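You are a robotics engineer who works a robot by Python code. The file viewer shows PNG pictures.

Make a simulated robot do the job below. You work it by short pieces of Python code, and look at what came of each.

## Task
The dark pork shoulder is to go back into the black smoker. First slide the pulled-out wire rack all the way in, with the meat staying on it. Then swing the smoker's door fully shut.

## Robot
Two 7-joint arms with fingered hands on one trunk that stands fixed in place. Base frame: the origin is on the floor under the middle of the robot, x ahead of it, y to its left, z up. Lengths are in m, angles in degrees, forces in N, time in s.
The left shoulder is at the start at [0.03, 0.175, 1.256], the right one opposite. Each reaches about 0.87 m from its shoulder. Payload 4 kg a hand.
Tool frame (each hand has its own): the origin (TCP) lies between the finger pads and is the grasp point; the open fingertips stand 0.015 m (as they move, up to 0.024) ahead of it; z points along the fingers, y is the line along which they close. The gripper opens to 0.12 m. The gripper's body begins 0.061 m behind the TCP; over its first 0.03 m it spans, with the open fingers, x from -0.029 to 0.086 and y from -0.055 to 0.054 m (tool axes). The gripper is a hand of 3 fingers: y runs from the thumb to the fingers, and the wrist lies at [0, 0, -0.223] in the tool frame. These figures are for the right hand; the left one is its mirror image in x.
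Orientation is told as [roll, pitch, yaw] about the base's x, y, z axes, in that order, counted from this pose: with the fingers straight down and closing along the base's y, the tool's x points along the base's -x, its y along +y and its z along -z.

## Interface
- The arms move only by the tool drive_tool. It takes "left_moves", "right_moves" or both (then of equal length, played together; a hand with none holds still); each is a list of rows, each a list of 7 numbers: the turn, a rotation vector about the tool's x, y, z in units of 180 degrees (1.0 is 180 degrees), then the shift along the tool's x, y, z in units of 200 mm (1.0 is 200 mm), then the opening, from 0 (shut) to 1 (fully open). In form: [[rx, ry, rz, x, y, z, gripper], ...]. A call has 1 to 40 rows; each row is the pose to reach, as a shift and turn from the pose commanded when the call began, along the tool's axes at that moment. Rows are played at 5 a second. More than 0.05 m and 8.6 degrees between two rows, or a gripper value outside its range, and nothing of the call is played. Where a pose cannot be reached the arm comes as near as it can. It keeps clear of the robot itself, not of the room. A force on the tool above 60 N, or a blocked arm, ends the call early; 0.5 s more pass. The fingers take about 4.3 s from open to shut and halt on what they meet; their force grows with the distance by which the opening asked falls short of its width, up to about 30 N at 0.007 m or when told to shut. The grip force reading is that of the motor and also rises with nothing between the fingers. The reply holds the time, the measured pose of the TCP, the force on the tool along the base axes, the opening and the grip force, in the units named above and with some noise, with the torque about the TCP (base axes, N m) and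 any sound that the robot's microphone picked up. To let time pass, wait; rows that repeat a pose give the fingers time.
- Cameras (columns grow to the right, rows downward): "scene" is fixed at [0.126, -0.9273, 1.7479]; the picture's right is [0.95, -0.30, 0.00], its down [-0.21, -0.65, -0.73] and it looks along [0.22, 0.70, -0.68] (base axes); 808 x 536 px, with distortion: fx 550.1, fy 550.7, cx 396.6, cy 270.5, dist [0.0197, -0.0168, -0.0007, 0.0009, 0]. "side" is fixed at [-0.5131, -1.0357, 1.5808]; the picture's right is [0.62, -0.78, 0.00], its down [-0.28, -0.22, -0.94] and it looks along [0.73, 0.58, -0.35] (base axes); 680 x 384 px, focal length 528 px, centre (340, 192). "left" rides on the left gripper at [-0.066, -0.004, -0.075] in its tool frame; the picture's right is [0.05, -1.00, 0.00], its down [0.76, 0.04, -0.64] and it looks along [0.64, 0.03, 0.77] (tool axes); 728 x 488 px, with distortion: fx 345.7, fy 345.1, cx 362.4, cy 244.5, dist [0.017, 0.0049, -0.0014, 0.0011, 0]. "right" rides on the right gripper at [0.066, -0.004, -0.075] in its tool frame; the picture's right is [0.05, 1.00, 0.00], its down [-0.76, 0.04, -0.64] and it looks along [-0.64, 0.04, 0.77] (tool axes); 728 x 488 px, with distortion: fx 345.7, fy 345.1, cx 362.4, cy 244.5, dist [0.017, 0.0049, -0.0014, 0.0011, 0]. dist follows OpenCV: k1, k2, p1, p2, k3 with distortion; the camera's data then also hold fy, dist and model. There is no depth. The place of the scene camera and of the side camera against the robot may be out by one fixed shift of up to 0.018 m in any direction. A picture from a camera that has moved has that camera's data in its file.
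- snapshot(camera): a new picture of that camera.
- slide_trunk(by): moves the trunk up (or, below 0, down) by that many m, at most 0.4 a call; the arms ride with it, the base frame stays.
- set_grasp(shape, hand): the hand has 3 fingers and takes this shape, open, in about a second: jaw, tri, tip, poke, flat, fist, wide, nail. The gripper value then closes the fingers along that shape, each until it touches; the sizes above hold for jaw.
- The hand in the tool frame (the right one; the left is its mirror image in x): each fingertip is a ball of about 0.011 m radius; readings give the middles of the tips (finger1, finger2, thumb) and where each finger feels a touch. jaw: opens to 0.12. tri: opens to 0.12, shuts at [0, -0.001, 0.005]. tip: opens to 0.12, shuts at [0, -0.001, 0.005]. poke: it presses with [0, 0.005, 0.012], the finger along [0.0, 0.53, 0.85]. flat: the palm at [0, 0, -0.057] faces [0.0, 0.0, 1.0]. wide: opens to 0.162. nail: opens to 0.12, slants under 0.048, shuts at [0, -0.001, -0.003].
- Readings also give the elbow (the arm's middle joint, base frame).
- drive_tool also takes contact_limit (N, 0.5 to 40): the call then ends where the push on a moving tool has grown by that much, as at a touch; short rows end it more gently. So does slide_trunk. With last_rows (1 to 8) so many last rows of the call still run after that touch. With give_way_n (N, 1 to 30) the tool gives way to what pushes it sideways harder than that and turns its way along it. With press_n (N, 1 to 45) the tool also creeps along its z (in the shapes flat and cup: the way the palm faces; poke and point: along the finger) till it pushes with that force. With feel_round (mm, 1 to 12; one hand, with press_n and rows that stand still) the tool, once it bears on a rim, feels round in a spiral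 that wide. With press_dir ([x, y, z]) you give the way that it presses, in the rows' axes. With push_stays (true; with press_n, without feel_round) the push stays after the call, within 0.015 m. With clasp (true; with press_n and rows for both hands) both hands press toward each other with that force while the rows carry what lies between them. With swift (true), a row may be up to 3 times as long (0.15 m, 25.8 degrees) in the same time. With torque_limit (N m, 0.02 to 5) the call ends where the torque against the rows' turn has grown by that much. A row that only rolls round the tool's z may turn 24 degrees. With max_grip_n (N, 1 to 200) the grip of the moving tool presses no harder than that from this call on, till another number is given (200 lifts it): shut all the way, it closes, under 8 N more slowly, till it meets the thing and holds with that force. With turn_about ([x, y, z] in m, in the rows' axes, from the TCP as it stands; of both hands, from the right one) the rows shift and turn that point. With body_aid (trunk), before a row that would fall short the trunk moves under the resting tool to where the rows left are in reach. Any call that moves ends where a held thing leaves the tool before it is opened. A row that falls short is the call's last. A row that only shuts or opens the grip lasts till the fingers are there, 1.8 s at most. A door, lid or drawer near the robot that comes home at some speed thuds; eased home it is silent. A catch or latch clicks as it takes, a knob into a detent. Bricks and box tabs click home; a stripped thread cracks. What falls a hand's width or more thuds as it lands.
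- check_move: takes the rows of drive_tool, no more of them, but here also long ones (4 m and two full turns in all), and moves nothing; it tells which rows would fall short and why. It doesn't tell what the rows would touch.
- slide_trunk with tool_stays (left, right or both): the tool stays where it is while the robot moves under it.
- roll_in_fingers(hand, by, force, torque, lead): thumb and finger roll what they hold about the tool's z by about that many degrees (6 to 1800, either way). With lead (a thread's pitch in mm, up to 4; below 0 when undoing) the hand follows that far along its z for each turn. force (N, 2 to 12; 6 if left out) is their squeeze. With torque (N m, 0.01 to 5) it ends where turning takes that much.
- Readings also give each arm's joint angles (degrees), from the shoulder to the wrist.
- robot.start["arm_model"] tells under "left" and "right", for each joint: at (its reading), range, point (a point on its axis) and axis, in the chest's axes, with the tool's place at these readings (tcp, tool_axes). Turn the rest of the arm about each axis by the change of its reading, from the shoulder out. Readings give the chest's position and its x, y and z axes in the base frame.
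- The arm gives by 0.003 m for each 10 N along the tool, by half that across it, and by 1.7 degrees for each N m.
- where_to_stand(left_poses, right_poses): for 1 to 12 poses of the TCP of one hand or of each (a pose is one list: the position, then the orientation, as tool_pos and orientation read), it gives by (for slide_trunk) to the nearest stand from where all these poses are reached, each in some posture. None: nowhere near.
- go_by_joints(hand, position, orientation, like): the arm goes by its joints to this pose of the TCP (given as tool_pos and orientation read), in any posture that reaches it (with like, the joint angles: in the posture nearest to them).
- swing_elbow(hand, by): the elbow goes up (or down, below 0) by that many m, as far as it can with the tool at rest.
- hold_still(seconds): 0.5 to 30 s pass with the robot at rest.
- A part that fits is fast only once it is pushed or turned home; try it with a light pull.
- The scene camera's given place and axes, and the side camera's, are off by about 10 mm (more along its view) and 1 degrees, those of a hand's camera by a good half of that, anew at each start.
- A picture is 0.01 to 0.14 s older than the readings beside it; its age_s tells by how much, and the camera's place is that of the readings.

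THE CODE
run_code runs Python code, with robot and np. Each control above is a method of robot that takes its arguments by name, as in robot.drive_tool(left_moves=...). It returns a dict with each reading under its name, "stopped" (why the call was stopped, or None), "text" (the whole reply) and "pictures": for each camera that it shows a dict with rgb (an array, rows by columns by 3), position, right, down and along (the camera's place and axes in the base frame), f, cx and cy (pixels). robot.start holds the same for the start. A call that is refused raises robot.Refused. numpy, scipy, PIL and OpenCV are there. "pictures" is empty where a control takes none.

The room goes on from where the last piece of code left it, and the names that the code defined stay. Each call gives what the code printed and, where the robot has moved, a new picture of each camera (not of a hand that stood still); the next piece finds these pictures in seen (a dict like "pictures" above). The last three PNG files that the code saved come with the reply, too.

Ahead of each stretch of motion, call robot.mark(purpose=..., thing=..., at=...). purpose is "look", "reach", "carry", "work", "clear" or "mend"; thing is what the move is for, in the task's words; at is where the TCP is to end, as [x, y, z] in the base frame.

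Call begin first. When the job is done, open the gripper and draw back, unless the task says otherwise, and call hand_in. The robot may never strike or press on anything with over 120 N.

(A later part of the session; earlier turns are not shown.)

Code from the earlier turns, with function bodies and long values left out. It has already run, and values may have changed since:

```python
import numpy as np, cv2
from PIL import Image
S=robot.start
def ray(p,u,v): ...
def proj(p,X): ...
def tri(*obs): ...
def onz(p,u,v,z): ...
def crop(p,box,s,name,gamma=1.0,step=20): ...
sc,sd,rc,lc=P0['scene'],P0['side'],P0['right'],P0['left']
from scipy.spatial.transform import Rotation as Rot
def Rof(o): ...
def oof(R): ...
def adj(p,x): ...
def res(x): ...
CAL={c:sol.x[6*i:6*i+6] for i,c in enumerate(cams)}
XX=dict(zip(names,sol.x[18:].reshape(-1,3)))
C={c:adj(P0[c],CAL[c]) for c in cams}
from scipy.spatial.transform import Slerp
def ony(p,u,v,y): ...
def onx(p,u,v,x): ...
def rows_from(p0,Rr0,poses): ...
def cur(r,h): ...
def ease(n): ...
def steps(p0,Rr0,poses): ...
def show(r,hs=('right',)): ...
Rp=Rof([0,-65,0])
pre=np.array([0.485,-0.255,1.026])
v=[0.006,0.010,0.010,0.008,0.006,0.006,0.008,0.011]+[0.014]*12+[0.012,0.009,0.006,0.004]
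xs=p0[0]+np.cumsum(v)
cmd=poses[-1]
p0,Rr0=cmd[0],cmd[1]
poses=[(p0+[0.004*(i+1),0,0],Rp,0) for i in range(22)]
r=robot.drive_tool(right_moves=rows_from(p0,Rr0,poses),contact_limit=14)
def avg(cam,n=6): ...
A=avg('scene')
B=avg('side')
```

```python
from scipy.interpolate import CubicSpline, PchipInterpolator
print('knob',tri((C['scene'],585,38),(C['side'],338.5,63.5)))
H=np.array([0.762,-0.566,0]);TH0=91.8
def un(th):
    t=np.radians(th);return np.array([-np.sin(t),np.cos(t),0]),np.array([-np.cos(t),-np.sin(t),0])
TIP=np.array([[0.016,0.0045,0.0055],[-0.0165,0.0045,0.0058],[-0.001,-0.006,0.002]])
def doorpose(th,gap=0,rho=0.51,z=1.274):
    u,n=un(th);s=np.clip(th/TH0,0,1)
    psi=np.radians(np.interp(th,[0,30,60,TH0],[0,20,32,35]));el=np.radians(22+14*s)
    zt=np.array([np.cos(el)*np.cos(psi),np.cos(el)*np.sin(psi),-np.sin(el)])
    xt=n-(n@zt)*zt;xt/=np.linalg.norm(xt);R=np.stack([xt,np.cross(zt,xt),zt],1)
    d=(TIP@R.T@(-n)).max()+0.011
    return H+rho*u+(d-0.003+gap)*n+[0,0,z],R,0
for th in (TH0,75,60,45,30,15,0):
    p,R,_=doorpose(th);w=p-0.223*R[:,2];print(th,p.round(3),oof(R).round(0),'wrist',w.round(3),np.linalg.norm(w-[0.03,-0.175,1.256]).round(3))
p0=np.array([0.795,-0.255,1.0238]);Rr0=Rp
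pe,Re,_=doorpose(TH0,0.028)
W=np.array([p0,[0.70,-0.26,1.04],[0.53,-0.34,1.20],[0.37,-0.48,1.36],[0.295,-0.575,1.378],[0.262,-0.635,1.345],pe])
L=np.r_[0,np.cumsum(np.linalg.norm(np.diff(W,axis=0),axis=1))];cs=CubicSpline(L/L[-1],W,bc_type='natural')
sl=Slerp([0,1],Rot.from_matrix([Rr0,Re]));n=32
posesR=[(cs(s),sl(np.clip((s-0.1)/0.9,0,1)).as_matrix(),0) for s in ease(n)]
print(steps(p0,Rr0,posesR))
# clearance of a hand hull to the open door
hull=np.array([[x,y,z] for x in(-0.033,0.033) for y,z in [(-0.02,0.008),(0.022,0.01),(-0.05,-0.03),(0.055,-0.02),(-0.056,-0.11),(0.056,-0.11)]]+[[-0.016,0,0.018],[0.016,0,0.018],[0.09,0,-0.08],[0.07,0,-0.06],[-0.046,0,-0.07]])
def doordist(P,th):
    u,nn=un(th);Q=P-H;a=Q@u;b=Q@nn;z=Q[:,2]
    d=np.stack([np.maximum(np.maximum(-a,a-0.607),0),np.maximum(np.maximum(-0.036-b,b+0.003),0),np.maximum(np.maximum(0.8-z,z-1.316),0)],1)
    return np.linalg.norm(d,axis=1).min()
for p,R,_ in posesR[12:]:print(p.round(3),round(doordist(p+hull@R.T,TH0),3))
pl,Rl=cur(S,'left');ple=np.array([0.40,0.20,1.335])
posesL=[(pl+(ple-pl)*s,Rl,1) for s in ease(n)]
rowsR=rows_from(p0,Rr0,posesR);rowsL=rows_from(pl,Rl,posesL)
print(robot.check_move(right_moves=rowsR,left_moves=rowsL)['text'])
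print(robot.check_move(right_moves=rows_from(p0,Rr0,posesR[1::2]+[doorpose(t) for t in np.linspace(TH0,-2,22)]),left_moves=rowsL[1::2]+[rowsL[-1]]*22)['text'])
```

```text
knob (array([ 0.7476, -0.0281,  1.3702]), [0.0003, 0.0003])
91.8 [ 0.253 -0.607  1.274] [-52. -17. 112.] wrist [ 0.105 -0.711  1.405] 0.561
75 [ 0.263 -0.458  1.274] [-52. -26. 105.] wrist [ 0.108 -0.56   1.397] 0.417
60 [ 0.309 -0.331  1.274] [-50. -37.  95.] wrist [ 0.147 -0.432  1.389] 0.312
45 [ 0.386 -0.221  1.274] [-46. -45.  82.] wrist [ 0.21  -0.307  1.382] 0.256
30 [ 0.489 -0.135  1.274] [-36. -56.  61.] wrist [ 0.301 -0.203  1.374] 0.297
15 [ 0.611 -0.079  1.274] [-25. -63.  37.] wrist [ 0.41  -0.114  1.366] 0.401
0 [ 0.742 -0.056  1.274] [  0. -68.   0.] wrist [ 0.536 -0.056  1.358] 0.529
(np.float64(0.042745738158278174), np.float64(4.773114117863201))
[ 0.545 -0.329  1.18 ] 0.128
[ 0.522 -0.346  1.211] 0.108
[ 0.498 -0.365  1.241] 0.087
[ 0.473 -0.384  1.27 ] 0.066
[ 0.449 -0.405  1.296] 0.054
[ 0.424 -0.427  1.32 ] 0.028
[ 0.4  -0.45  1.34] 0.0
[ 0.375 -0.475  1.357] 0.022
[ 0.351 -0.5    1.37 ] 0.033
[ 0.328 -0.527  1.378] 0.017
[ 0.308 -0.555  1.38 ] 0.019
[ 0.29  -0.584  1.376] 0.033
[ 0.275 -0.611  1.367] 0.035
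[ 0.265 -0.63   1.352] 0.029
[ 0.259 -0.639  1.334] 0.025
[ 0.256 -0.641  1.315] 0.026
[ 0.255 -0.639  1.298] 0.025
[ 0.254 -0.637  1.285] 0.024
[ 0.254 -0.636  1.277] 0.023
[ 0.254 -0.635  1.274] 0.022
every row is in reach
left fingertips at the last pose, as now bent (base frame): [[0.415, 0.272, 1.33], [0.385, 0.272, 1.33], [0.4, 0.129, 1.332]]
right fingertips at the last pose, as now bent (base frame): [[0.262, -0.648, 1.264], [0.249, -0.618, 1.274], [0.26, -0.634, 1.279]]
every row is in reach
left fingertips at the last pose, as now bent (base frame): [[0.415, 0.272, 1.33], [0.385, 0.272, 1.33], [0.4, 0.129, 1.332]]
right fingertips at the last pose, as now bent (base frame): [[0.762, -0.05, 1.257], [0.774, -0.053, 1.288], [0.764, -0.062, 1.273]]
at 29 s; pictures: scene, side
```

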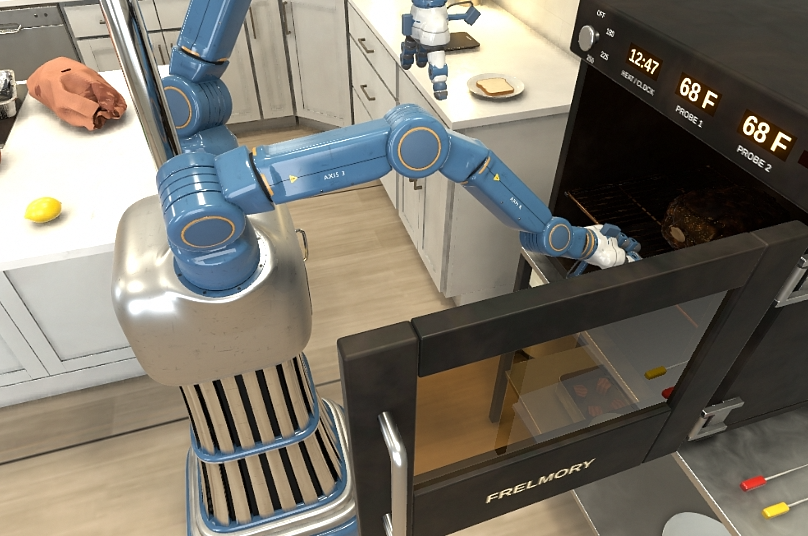

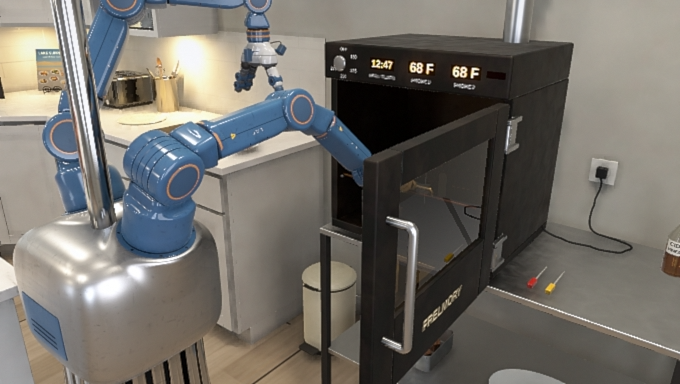

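```python
fpsi=PchipInterpolator([-5,0,30,60,TH0+5],[0,0,18,30,36]);fel=PchipInterpolator([-5,0,20,45,70,TH0+5],[24,24,33,44,44,41])
def doorpose(th,gap=0,rho=0.47,z=1.276):
    u,n=un(th)
    psi=np.radians(fpsi(th));el=np.radians(fel(th))
    zt=np.array([np.cos(el)*np.cos(psi),np.cos(el)*np.sin(psi),-np.sin(el)])
    xt=n-(n@zt)*zt;xt/=np.linalg.norm(xt);R=np.stack([xt,np.cross(zt,xt),zt],1)
    d=(TIP@R.T@(-n)).max()+0.011
    return H+rho*u+(d-0.003+gap)*n+[0,0,z],R,0
for th in (TH0,75,60,45,30,15,0):
    p,R,_=doorpose(th);w=p-0.223*R[:,2];print(th,p.round(3),oof(R).round(0),'wrist',w.round(3),np.linalg.norm(w-[0.03,-0.175,1.256]).round(3))
pe,Re,_=doorpose(TH0,0.028)
W=np.array([p0,[0.70,-0.258,1.04],[0.54,-0.31,1.22],[0.41,-0.44,1.385],[0.335,-0.565,1.395],[0.302,-0.632,1.35],pe])
L=np.r_[0,np.cumsum(np.linalg.norm(np.diff(W,axis=0),axis=1))];cs=CubicSpline(L/L[-1],W,bc_type='natural')
sl=Slerp([0,1],Rot.from_matrix([Rr0,Re]));n=34
posesR=[(cs(s),sl(np.clip((s-0.1)/0.8,0,1)).as_matrix(),0) for s in ease(n)]
print(steps(p0,Rr0,posesR))
for p,R,_ in posesR:
    w=p-0.223*R[:,2];print(p.round(3),round(doordist(p+hull@R.T,TH0),3),'wrist',w.round(3),round(doordist(w[None],TH0),3),np.linalg.norm(w-[0.03,-0.175,1.256]).round(3))
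posesL=[(pl+(ple-pl)*s,Rl,1) for s in np.r_[ease(18),np.ones(n-18)]]
rowsR=rows_from(p0,Rr0,posesR);rowsL=rows_from(pl,Rl,posesL)
print(robot.check_move(right_moves=rowsR,left_moves=rowsL)['text'])
print(robot.check_move(right_moves=rows_from(p0,Rr0,posesR[1::2]+[doorpose(t) for t in np.linspace(TH0,-2,22)]),left_moves=rowsL[1::2]+[rowsL[-1]]*22)['text'])
```

```text
91.8 [ 0.293 -0.606  1.276] [-46. -18. 109.] wrist [ 0.158 -0.703  1.425] 0.569
75 [ 0.302 -0.469  1.276] [-39. -26.  95.] wrist [ 0.167 -0.557  1.431] 0.442
60 [ 0.343 -0.352  1.276] [-34. -34.  80.] wrist [ 0.204 -0.432  1.431] 0.356
45 [ 0.413 -0.251  1.276] [-26. -40.  62.] wrist [ 0.267 -0.318  1.431] 0.328
30 [ 0.507 -0.17   1.276] [-22. -48.  47.] wrist [ 0.341 -0.224  1.415] 0.353
15 [ 0.62  -0.118  1.276] [-24. -56.  35.] wrist [ 0.429 -0.142  1.389] 0.421
0 [ 0.742 -0.096  1.276] [  0. -66.   0.] wrist [ 0.538 -0.096  1.367] 0.526
(np.float64(0.04173084492841718), np.float64(5.033316224897877))
[ 0.793 -0.255  1.024] 0.221 wrist [ 0.591 -0.255  1.118] 0.28 0.583
[ 0.786 -0.255  1.025] 0.221 wrist [ 0.584 -0.255  1.119] 0.28 0.576
[ 0.775 -0.255  1.026] 0.221 wrist [ 0.573 -0.255  1.12 ] 0.281 0.565
[ 0.76  -0.256  1.027] 0.221 wrist [ 0.558 -0.256  1.121] 0.281 0.55
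[ 0.742 -0.256  1.03 ] 0.221 wrist [ 0.539 -0.256  1.124] 0.281 0.532
[ 0.721 -0.257  1.034] 0.221 wrist [ 0.519 -0.257  1.128] 0.281 0.512
[ 0.698 -0.258  1.041] 0.22 wrist [ 0.496 -0.26   1.135] 0.278 0.489
[ 0.675 -0.261  1.052] 0.214 wrist [ 0.473 -0.268  1.146] 0.271 0.466
[ 0.652 -0.264  1.068] 0.206 wrist [ 0.45  -0.277  1.162] 0.262 0.443
[ 0.63  -0.269  1.089] 0.197 wrist [ 0.429 -0.289  1.183] 0.252 0.421
[ 0.608 -0.276  1.115] 0.187 wrist [ 0.408 -0.302  1.209] 0.239 0.401
[ 0.587 -0.284  1.144] 0.175 wrist [ 0.388 -0.317  1.24 ] 0.225 0.386
[ 0.566 -0.294  1.176] 0.162 wrist [ 0.37  -0.334  1.274] 0.208 0.376
[ 0.546 -0.306  1.21 ] 0.147 wrist [ 0.352 -0.353  1.309] 0.19 0.372
[ 0.526 -0.32   1.243] 0.13 wrist [ 0.335 -0.374  1.345] 0.172 0.375
[ 0.505 -0.336  1.276] 0.113 wrist [ 0.318 -0.397  1.38 ] 0.161 0.384
[ 0.484 -0.354  1.306] 0.104 wrist [ 0.301 -0.421  1.414] 0.157 0.398
[ 0.464 -0.375  1.333] 0.078 wrist [ 0.284 -0.447  1.445] 0.161 0.418
[ 0.443 -0.398  1.357] 0.054 wrist [ 0.268 -0.475  1.472] 0.171 0.44
[ 0.422 -0.423  1.376] 0.051 wrist [ 0.253 -0.505  1.495] 0.183 0.465
[ 0.402 -0.451  1.39 ] 0.067 wrist [ 0.238 -0.537  1.513] 0.197 0.49
[ 0.383 -0.48   1.399] 0.062 wrist [ 0.223 -0.57   1.526] 0.21 0.516
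[ 0.364 -0.511  1.402] 0.048 wrist [ 0.21  -0.603  1.534] 0.219 0.541
[ 0.347 -0.541  1.4  ] 0.045 wrist [ 0.198 -0.635  1.536] 0.227 0.564
[ 0.332 -0.571  1.393] 0.046 wrist [ 0.187 -0.666  1.533] 0.234 0.586
[ 0.319 -0.598  1.382] 0.053 wrist [ 0.179 -0.695  1.526] 0.239 0.604
[ 0.309 -0.619  1.367] 0.041 wrist [ 0.172 -0.716  1.515] 0.24 0.617
[ 0.302 -0.632  1.35 ] 0.03 wrist [ 0.167 -0.729  1.498] 0.234 0.62
[ 0.298 -0.637  1.331] 0.026 wrist [ 0.163 -0.734  1.479] 0.223 0.617
[ 0.296 -0.638  1.313] 0.026 wrist [ 0.161 -0.735  1.461] 0.211 0.611
[ 0.295 -0.637  1.297] 0.025 wrist [ 0.16  -0.734  1.446] 0.2 0.604
[ 0.294 -0.635  1.286] 0.024 wrist [ 0.159 -0.732  1.434] 0.191 0.599
[ 0.294 -0.634  1.278] 0.023 wrist [ 0.159 -0.731  1.427] 0.186 0.596
[ 0.294 -0.634  1.276] 0.022 wrist [ 0.159 -0.731  1.425] 0.185 0.595
every row is in reach
left fingertips at the last pose, as now bent (base frame): [[0.415, 0.272, 1.33], [0.385, 0.272, 1.33], [0.4, 0.129, 1.332]]
right fingertips at the last pose, as now bent (base frame): [[0.3, -0.647, 1.266], [0.29, -0.617, 1.276], [0.3, -0.633, 1.28]]
every row is in reach
left fingertips at the last pose, as now bent (base frame): [[0.415, 0.272, 1.33], [0.385, 0.272, 1.33], [0.4, 0.129, 1.332]]
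right fingertips at the last pose, as now bent (base frame): [[0.759, -0.09, 1.259], [0.773, -0.093, 1.29], [0.762, -0.102, 1.275]]
at 32 s; pictures: scene, side
```

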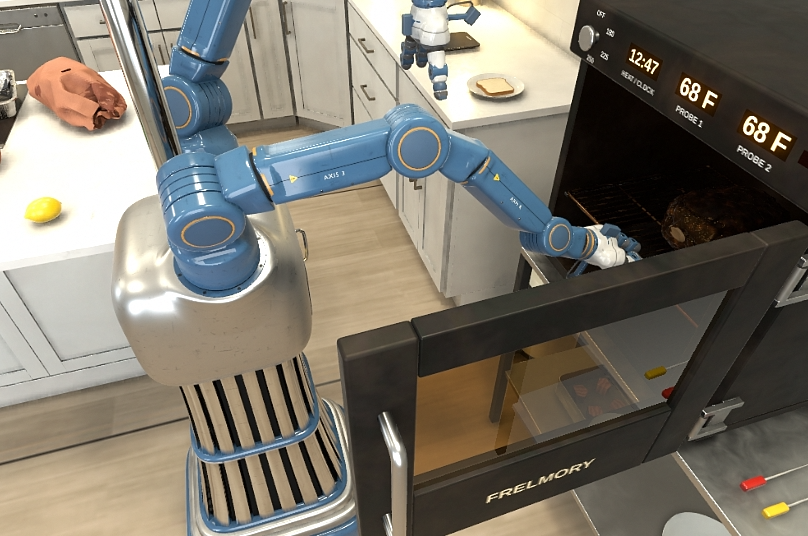

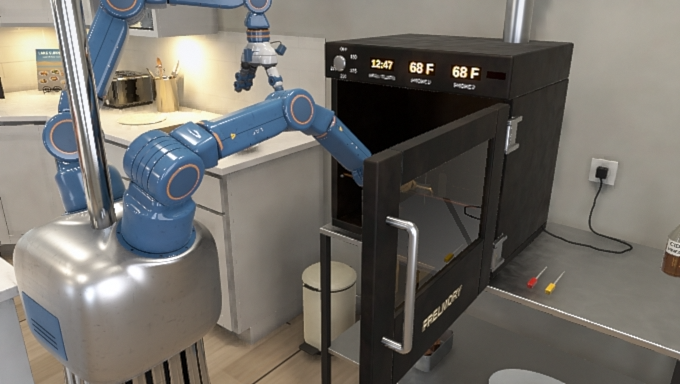

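```python
robot.mark(purpose="reach",thing="smoker's door",at=pe.round(3).tolist())
r=robot.drive_tool(right_moves=rowsR,left_moves=rowsL);show(r,('right','left'))
```

```text
stopped: None t 40.6 chest [0.0005, 0.0002, 1.256]
  right tool_pos [0.2953, -0.6334, 1.2789]
  right orientation [-45.4, -17.6, 109.0]
  right ft_force [-0.2, 0.5, 0.0]
  right ft_torque [0.0, -0.01, -0.01]
  right grip_width 0.0
  right gripper_force 3.7
  right fingertips [[0.0169, 0.0047, 0.0062], [-0.0156, 0.0052, 0.0057], [0.0003, -0.0065, 0.0037]]
  right joint angles [49.9, 31.2, -45.9, 57.8, -118.5, -105.7, -97.7]
  right elbow [0.1343, -0.4219, 1.4545]
  left tool_pos [0.3993, 0.2, 1.3328]
  left orientation [0.0, 0.0, 0.0]
  left ft_force [-0.4, 0.4, 0.5]
  left ft_torque [-0.01, -0.01, -0.02]
  left grip_width 0.1198
  left gripper_force 0.1
  left fingertips [[-0.0145, 0.071, 0.0054], [0.0145, 0.0713, 0.005], [0.0, -0.0726, 0.0036]]
  left joint angles [-21.6, 6.1, -10.4, 97.5, -18.8, 81.0, 104.9]
  left elbow [0.097, 0.2681, 1.5683]
 extra left joints allow a turn about the tool's z of [280.0, -70.0]
 extra right joints allow a turn about the tool's z of [270.0, -80.0]
at 41 s; pictures: scene, right, left, side
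```

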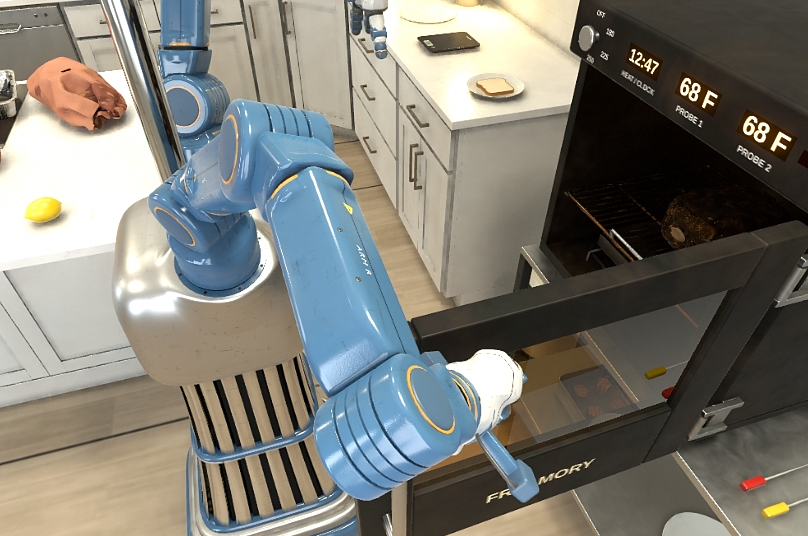

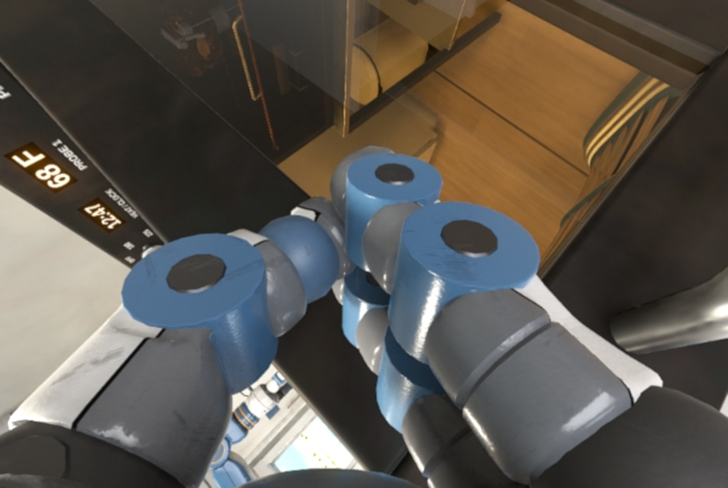

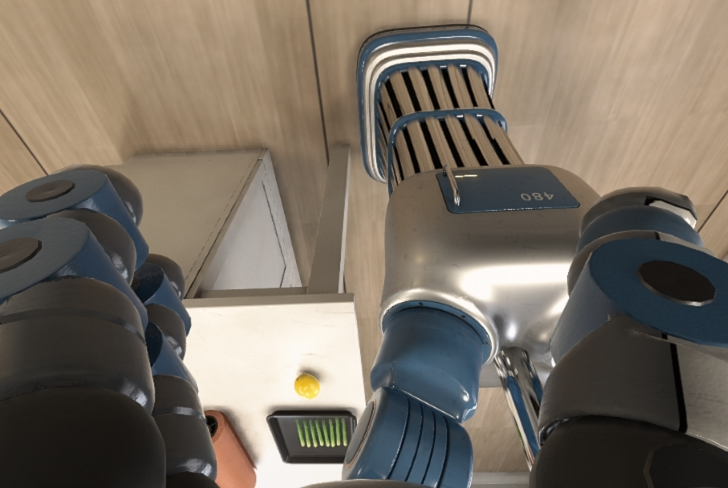

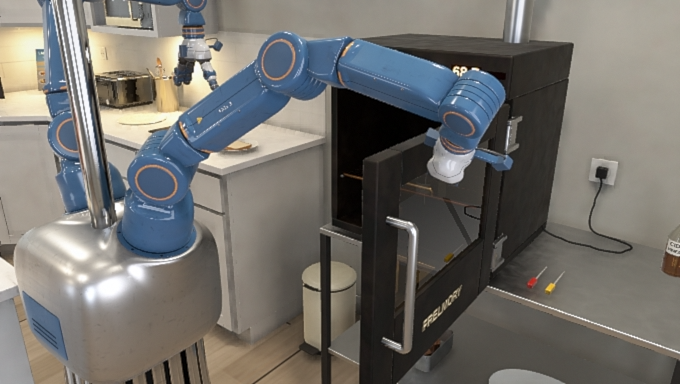

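```python
P4=dict(seen);r4=r
l4=P4['left']
print('plate corners',tri((lc,430,240),(l4,580,206)),tri((lc,421,197),(l4,554,173)),tri((lc,312,245),(l4,449,213)))
def overlay(p,polys,name):
    a=((p['rgb']/255.)**0.6*255).astype(np.uint8).copy()
    for P,c in polys:
        P=np.array(P);ok=(P-p['position'])@p['along']>0.05
        for u,v in proj(p,P[ok]):
            if abs(u)<3000 and abs(v)<3000:cv2.circle(a,(int(u),int(v)),1,c,-1)
    Image.fromarray(a).save(name)
arc=lambda z:[H+0.607*un(t)[0]+[0,0,z] for t in np.linspace(0,92,120)]
overlay(lc,[(arc(0.81),(255,0,0)),(arc(1.05),(0,255,0)),(arc(1.313),(0,0,255))],'a.png')
u,nn=un(TH0)
ln=lambda z:[H+a*u-0.003*nn+[0,0,z] for a in np.linspace(0.1,0.605,300)]
overlay(adj(P4['right'],CAL['right']),[(ln(1.25),(255,0,0)),(ln(1.313),(0,255,0))],'b.png')
```

```text
plate corners (array([ 0.1746, -0.0954,  0.9949]), [0.0, 0.0]) (array([ 0.1846, -0.0943,  0.9018]), [0.0074, 0.0074]) (array([0.1726, 0.0867, 0.9936]), [0.0005, 0.0005])
at 41 s; pictures: a.png, b.png
```

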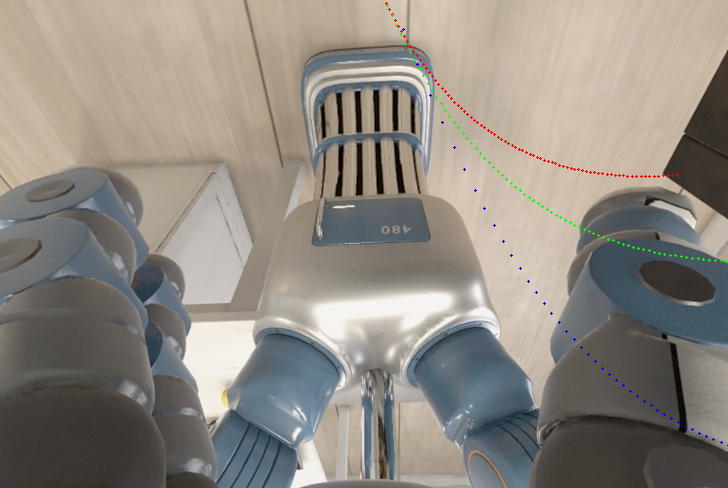

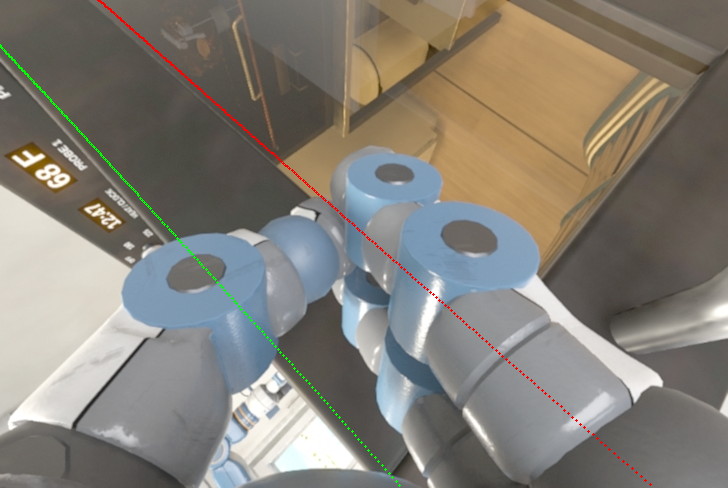

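```python
v=np.array([0.6,0.8,0.8,0.7,0.7,0.9,1.3,1.8,2.3]+[0]*24+[2.6,2.3,2.0,1.7,1.3,0.9,0.6]);ths=TH0+np.degrees(0.028/0.47)
v[9:33]=(ths-9-v.sum())/24;print(len(v),v.max())
T=ths-np.cumsum(v)
poses=[doorpose(min(t,TH0),gap=max(0,np.radians(t-TH0)*0.47)) for t in T]
print(steps(pe,Re,poses))
pc=pe+np.array([0.001,0,0.002])
robot.mark(purpose="work",thing="smoker's door",at=doorpose(0)[0].round(3).tolist())
r=robot.drive_tool(right_moves=rows_from(pc,Re,poses));show(r);cmd=poses[-1];print(cmd[0],oof(cmd[1]))
```

```text
40 2.704723566167226
(np.float64(0.02249788782785698), np.float64(2.956579079815501))
stopped: None t 52.4 chest [0.0005, 0.0001, 1.2558]
  right tool_pos [0.6708, -0.1062, 1.274]
  right orientation [-24.8, -60.0, 31.0]
  right ft_force [-0.4, 0.0, 0.3]
  right ft_torque [0.03, 0.04, 0.01]
  right grip_width 0.0
  right gripper_force 3.1
  right fingertips [[0.0154, 0.0047, 0.0055], [-0.0156, 0.0052, 0.0057], [0.0, -0.0076, 0.0029]]
  right joint angles [120.1, -57.6, 104.4, 101.5, -53.9, -24.6, -22.3]
  right elbow [0.2041, -0.0187, 1.4942]
 extra right joints allow a turn about the tool's z of [240.0, -170.0]
[ 0.6679775  -0.10503309  1.276     ] [-24.20775999 -60.3329951   30.33800793]
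at 53 s; pictures: scene, right, side
```

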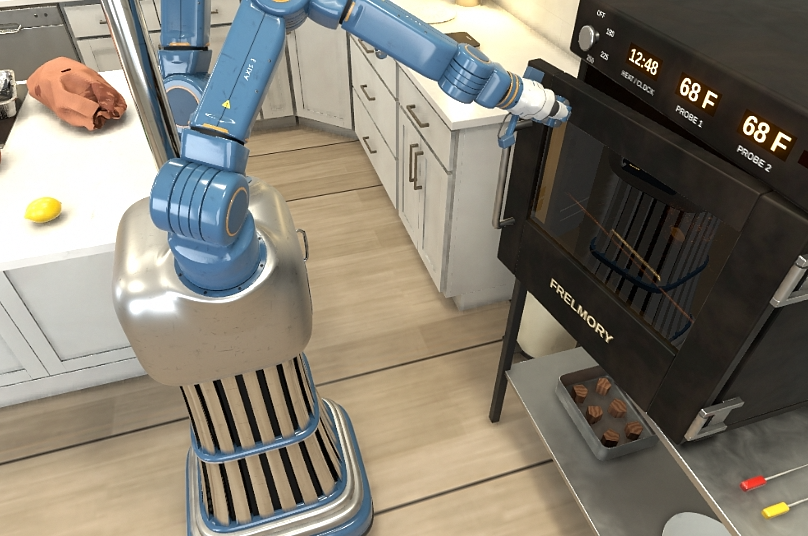

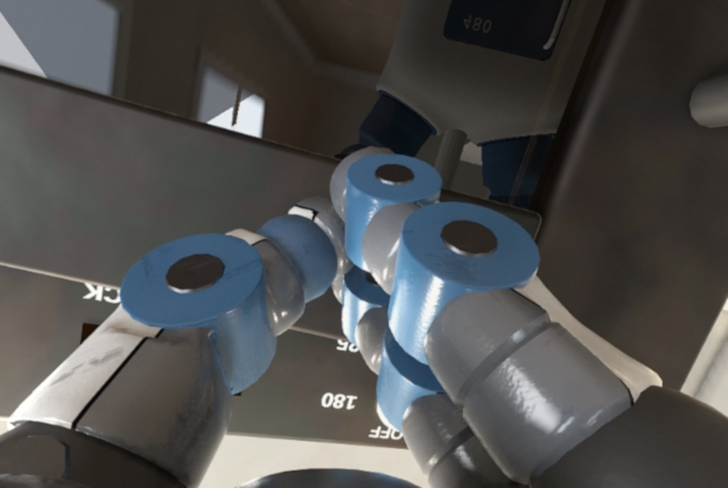

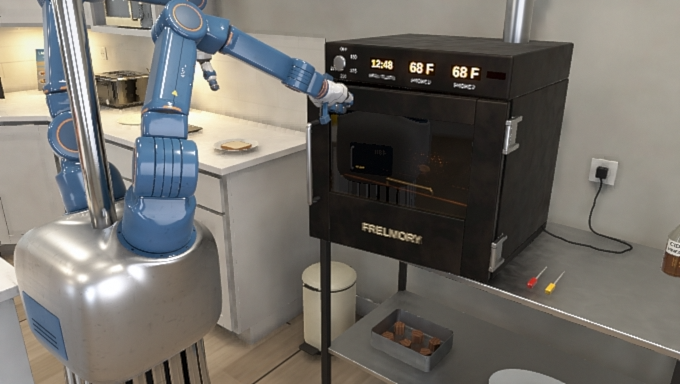

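```python
p0,Rr0=cur(r,'right')
end=np.array([0.762,-0.097,1.274])
poses=[(p0+(end-p0)*(i+1)/22,Rr0,0) for i in range(22)]
r=robot.drive_tool(right_moves=rows_from(p0,Rr0,poses),contact_limit=18);show(r)
```

```text
stopped: None t 59.3 chest [0.0002, -0.0007, 1.2574]
  right tool_pos [0.7436, -0.0975, 1.2746]
  right orientation [-24.5, -60.0, 30.4]
  right ft_force [-9.2, -1.9, -0.6]
  right ft_torque [0.0, -0.09, 0.07]
  right grip_width 0.0
  right gripper_force 2.8
  right fingertips [[0.0154, 0.0047, 0.0055], [-0.0132, 0.0042, 0.0057], [-0.0002, -0.0093, 0.0043]]
  right joint angles [129.2, -79.1, 88.1, 80.9, -64.7, -37.4, 13.6]
  right elbow [0.2631, 0.0196, 1.3958]
 extra right_touch [None, [-0.0147, 0.0035, 0.0135], None]
 extra right hand out of reach, approached as far as the arm can row 20 (row 20: joint 1 at its end (1 is at the shoulder); short by 0.006 m and 0.0 degrees)
 extra right joints allow a turn about the tool's z of [160.0, -180.0]
 extra heard click
at 60 s; pictures: scene, right, side
```

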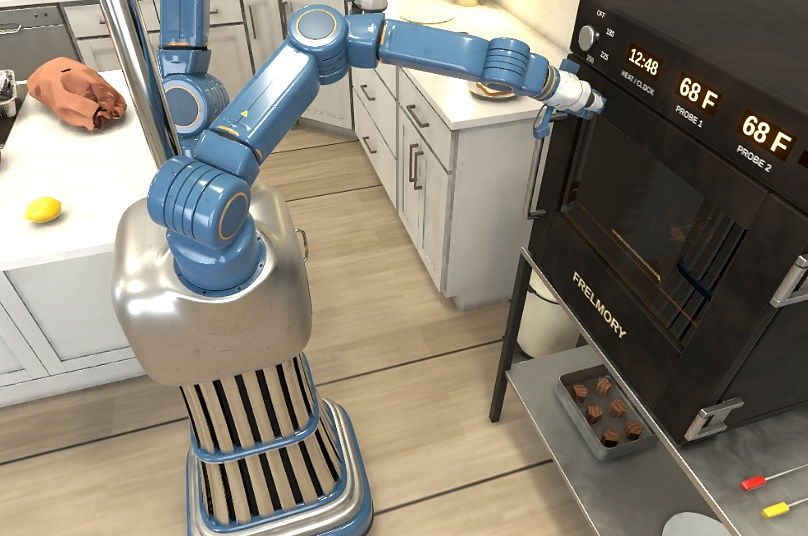

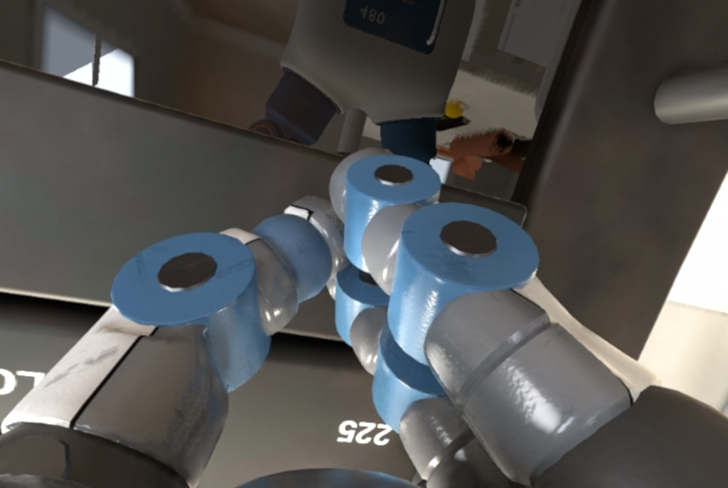

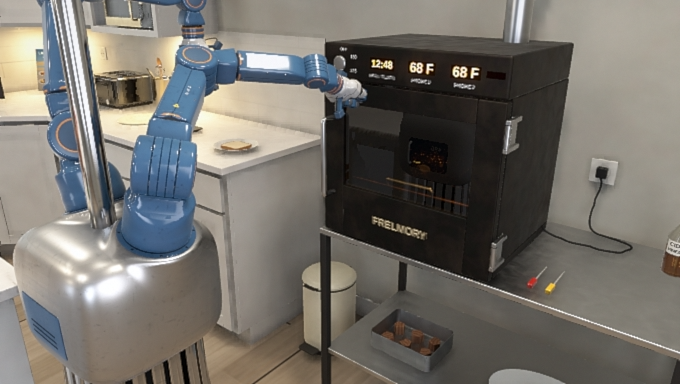

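```python
P6=dict(seen);r6=r
crop(P6['scene'],(500,20,680,280),5,'a.png',0.5)
crop(P6['side'],(305,30,545,300),5,'b.png',0.5)
def rotd(X,dth):
    return H+Rot.from_euler('z',-dth,degrees=True).apply(X-H)
for th in (0,1,2):
    Q=[rotd(XX[k],TH0-th) for k in ('Hb','Hc','dfo')]
    print(th,proj(C['scene'],Q).round(1).tolist(),proj(C['side'],Q).round(1).tolist())
p0,Rr0=cur(r,'right')
print('touch point',p0+Rr0@np.array(r['right_touch'][1]))
pc=p0+[0.008,0,0]
back=np.array([0.57,-0.15,1.285]);n=24
poses=[(pc+(back-pc)*s,Rr0,float(np.clip((i-3)/20,0,1))) for i,s in enumerate(np.sin(np.arange(1,n+1)/n*np.pi/2)**1.3)]
rowsB=rows_from(pc,Rr0,poses)
print(robot.check_move(right_moves=rowsB)['text'])
```

```text
0 [[545.0, 215.3], [546.4, 120.8], [570.0, 55.5]] [[334.9, 191.9], [325.4, 120.2], [326.4, 79.7]]
1 [[541.3, 216.0], [542.3, 121.7], [565.3, 56.2]] [[333.1, 192.7], [323.6, 120.8], [324.3, 80.1]]
2 [[537.7, 216.8], [538.2, 122.6], [560.7, 56.8]] [[331.2, 193.5], [321.8, 121.4], [322.1, 80.5]]
touch point [ 0.76142094 -0.08984273  1.28046262]
every row is in reach
right fingertips at the last pose, as now bent (base frame): [[0.563, -0.148, 1.267], [0.575, -0.142, 1.292], [0.569, -0.159, 1.285]]
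at 62 s; pictures: scene, side, a.png, b.png
```

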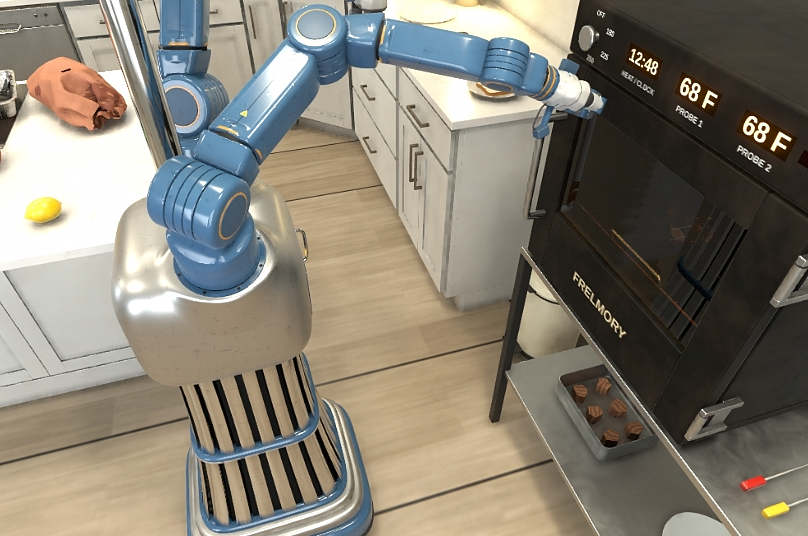

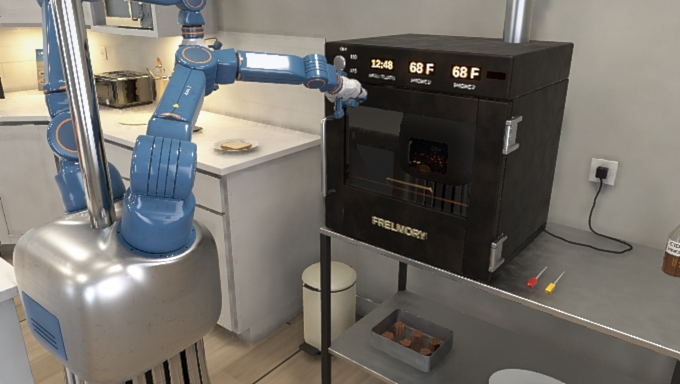

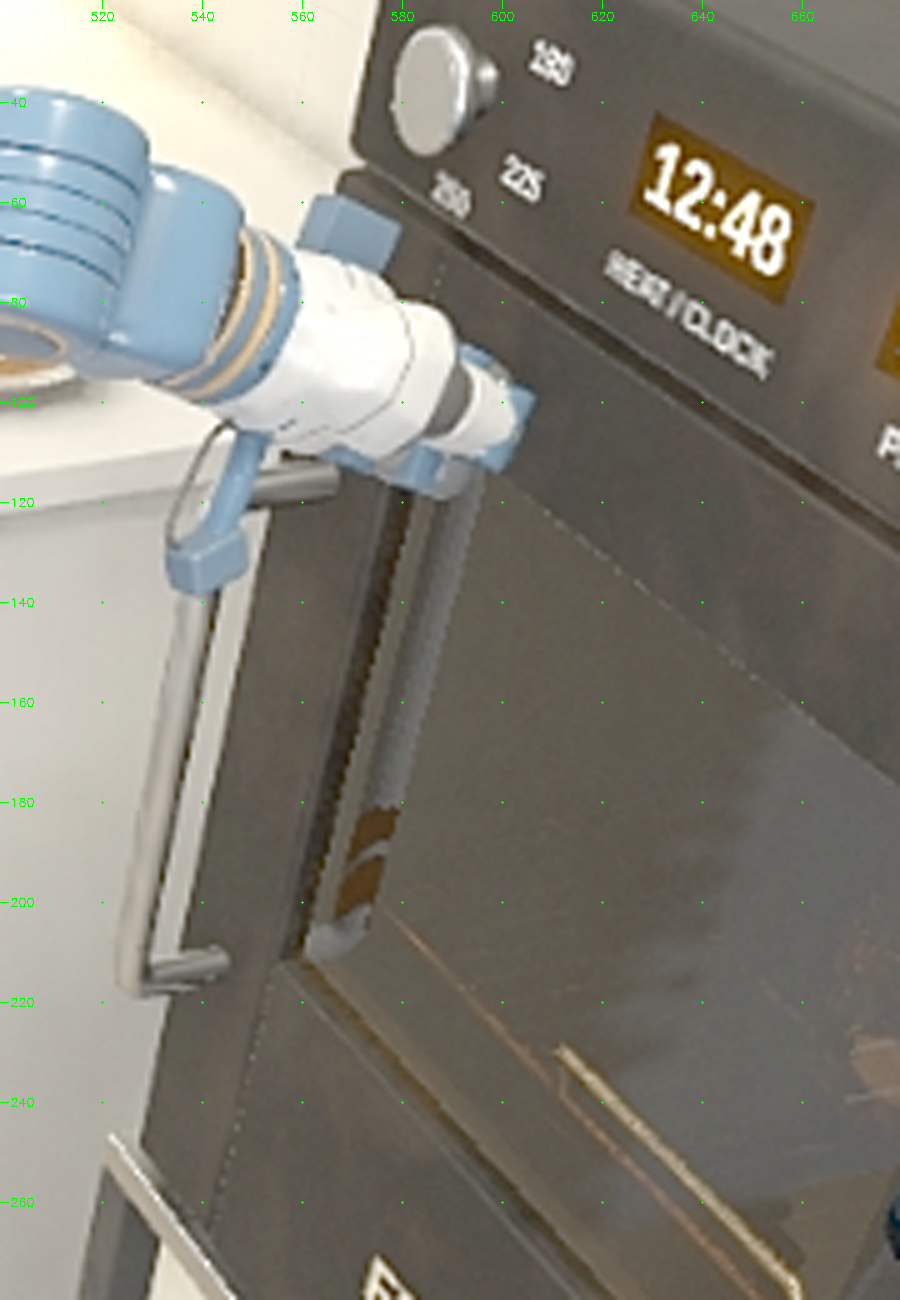

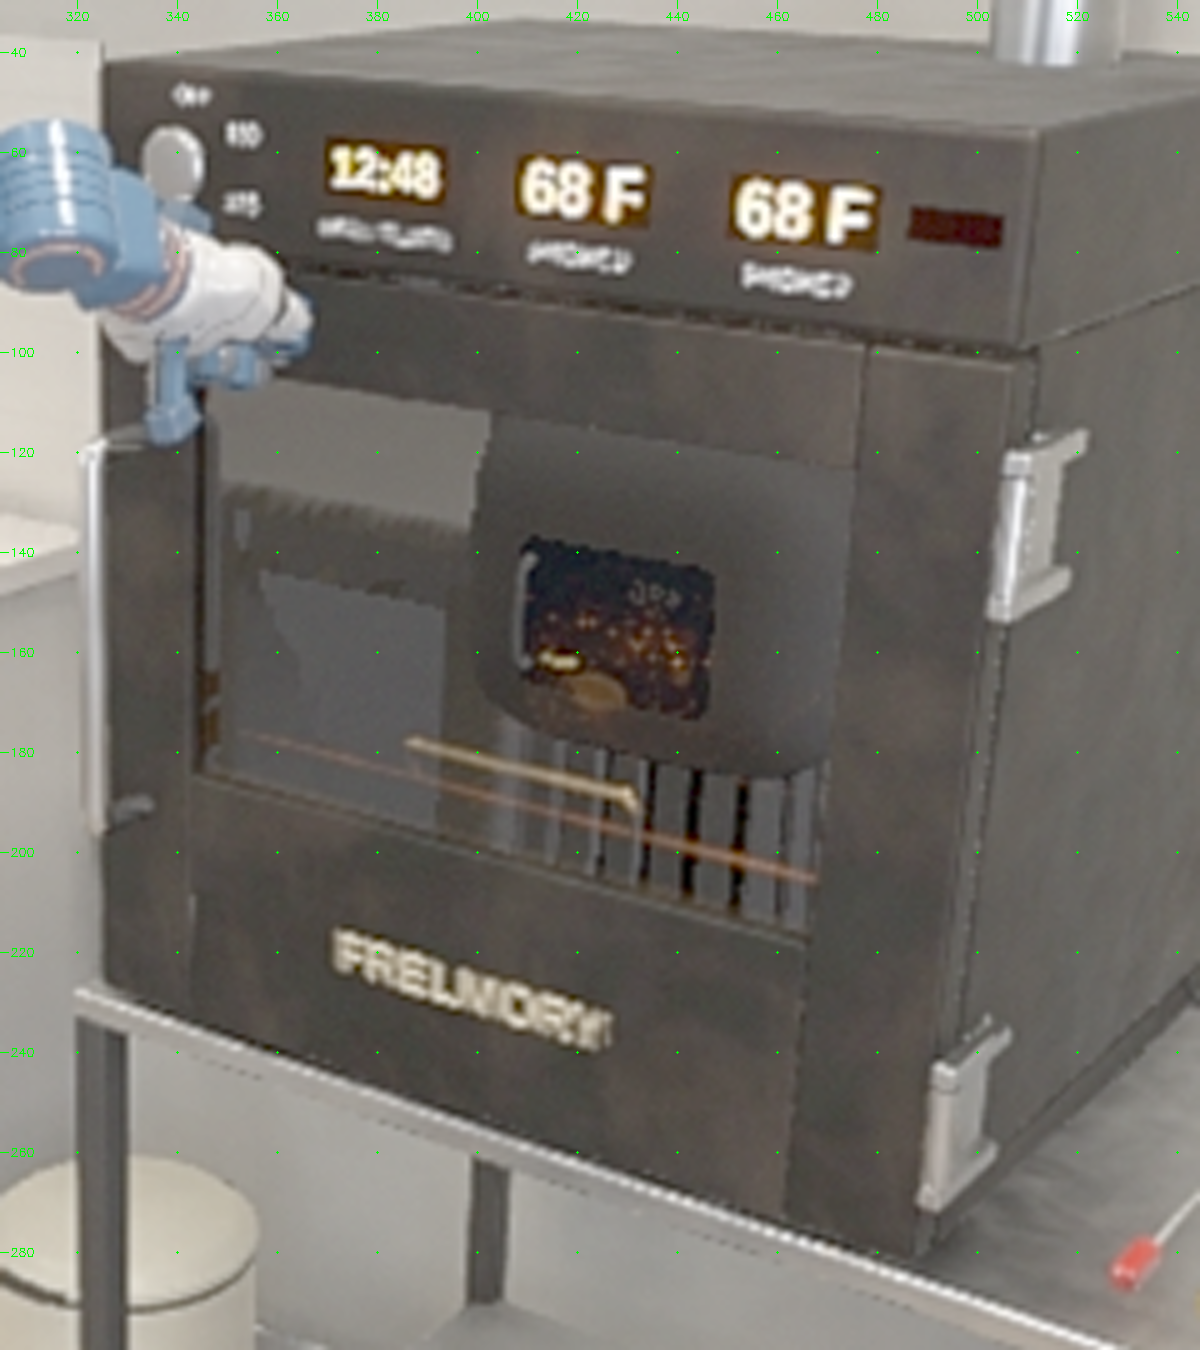

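```python
robot.mark(purpose="clear",thing="smoker's door",at=back.tolist())
r=robot.drive_tool(right_moves=rowsB);show(r,('right','left'))
```

```text
stopped: None t 68.9 chest [-0.0, 0.0001, 1.2558]
  right tool_pos [0.5661, -0.1503, 1.2847]
  right orientation [-24.4, -60.0, 30.3]
  right ft_force [0.7, -0.8, 0.5]
  right ft_torque [0.01, 0.02, -0.01]
  right grip_width 0.1189
  right gripper_force 0.1
  right fingertips [[0.0148, 0.0704, 0.005], [-0.0152, 0.0702, 0.0047], [-0.0002, -0.072, 0.0038]]
  right joint angles [106.8, -66.1, 81.8, 124.6, -54.1, -46.2, -19.3]
  right elbow [0.1479, 0.0411, 1.4822]
  left tool_pos [0.3995, 0.2004, 1.3331]
  left orientation [0.0, 0.0, 0.0]
  left ft_force [-0.4, 0.6, -0.5]
  left ft_torque [-0.01, 0.01, 0.01]
  left grip_width 0.1198
  left gripper_force 0.1
  left fingertips [[-0.0145, 0.071, 0.0054], [0.0145, 0.0713, 0.005], [0.0, -0.0726, 0.0036]]
  left joint angles [-21.6, 6.1, -10.4, 97.4, -18.8, 81.1, 104.9]
  left elbow [0.0972, 0.2667, 1.5701]
 extra right joints allow a turn about the tool's z of [300.0, -160.0]
at 69 s; pictures: scene, right, side
```

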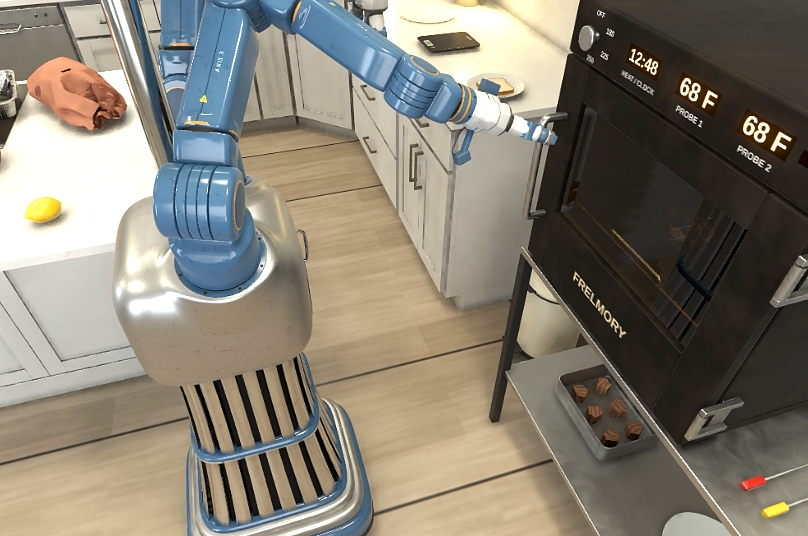

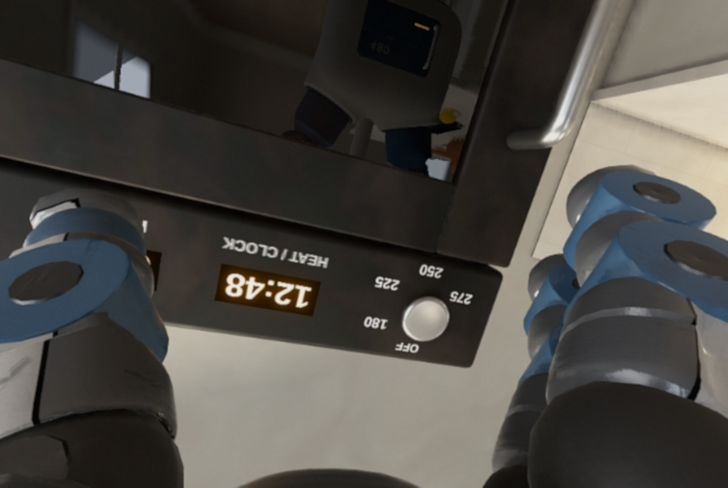

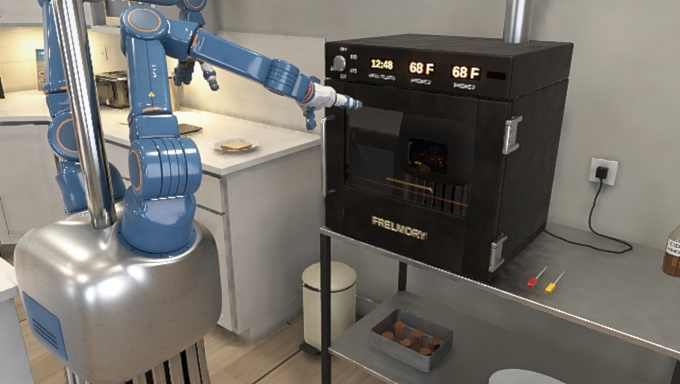

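```python
P7={c:robot.snapshot(camera=c)['pictures'][c] for c in ('scene','side')}
def shift(a,b,box):
    x0,y0,x1,y1=box;g=lambda p:p['rgb'][y0:y1,x0:x1].mean(2).astype(np.float32)
    return np.round(cv2.phaseCorrelate(g(a),g(b))[0],2)
print('door handle',shift(P6['scene'],P7['scene'],(515,160,563,224)),'logo',shift(P6['scene'],P7['scene'],(566,268,630,340)))
print('rack handle expected',proj(C['scene'],XX['hL']+[0.27,0,0]),'bone',proj(C['scene'],XX['bone']+[0.27,0,0]))
crop(P7['scene'],(510,20,808,450),3,'a.png',0.5)
```

```text
door handle [0.03 0.03] logo [ 0.   -0.06]
rack handle expected [[611.19267945 229.37285033]] bone [[676.67491729 233.32463054]]
at 69 s; pictures: a.png
```

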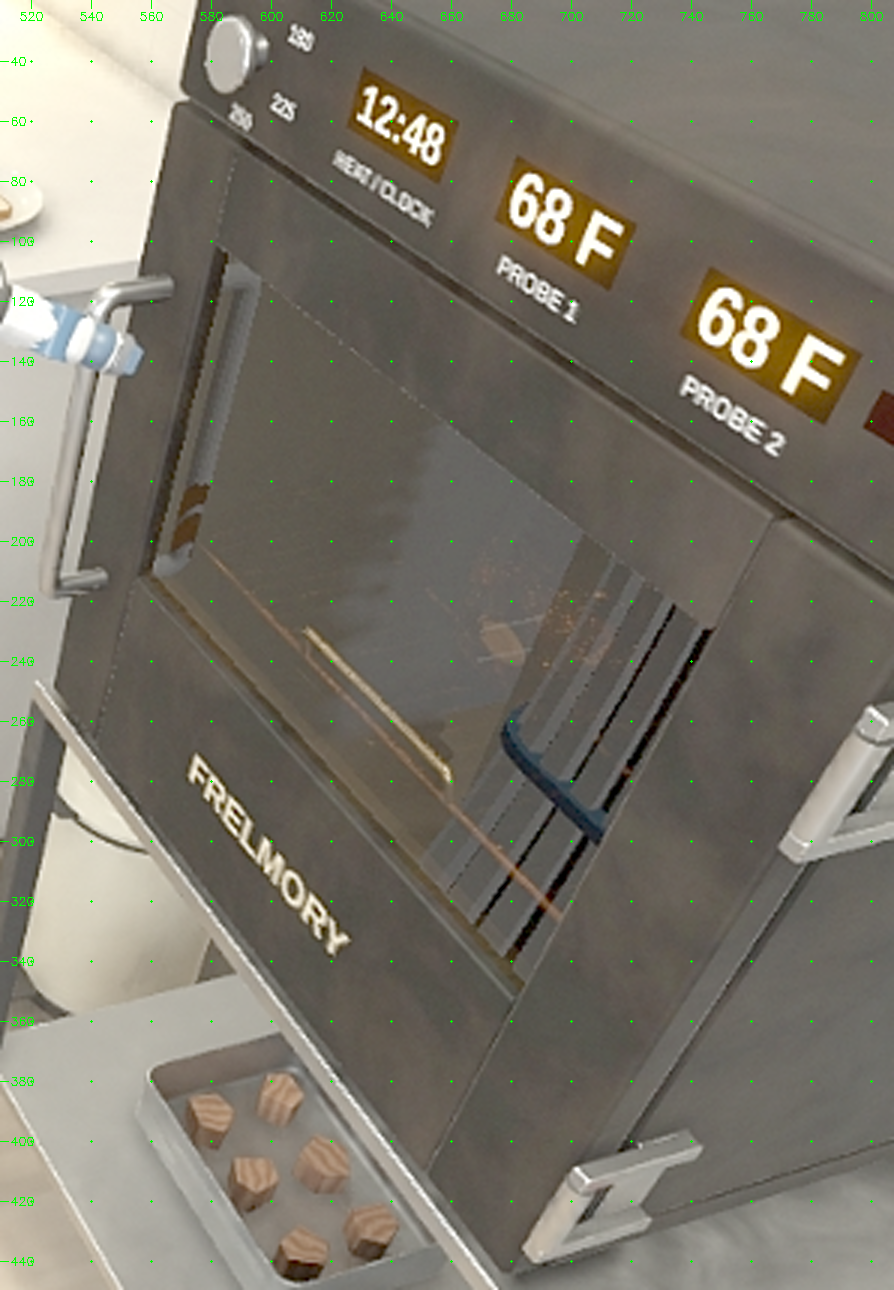

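Request:
hand_in()

```text
Handed in.
```

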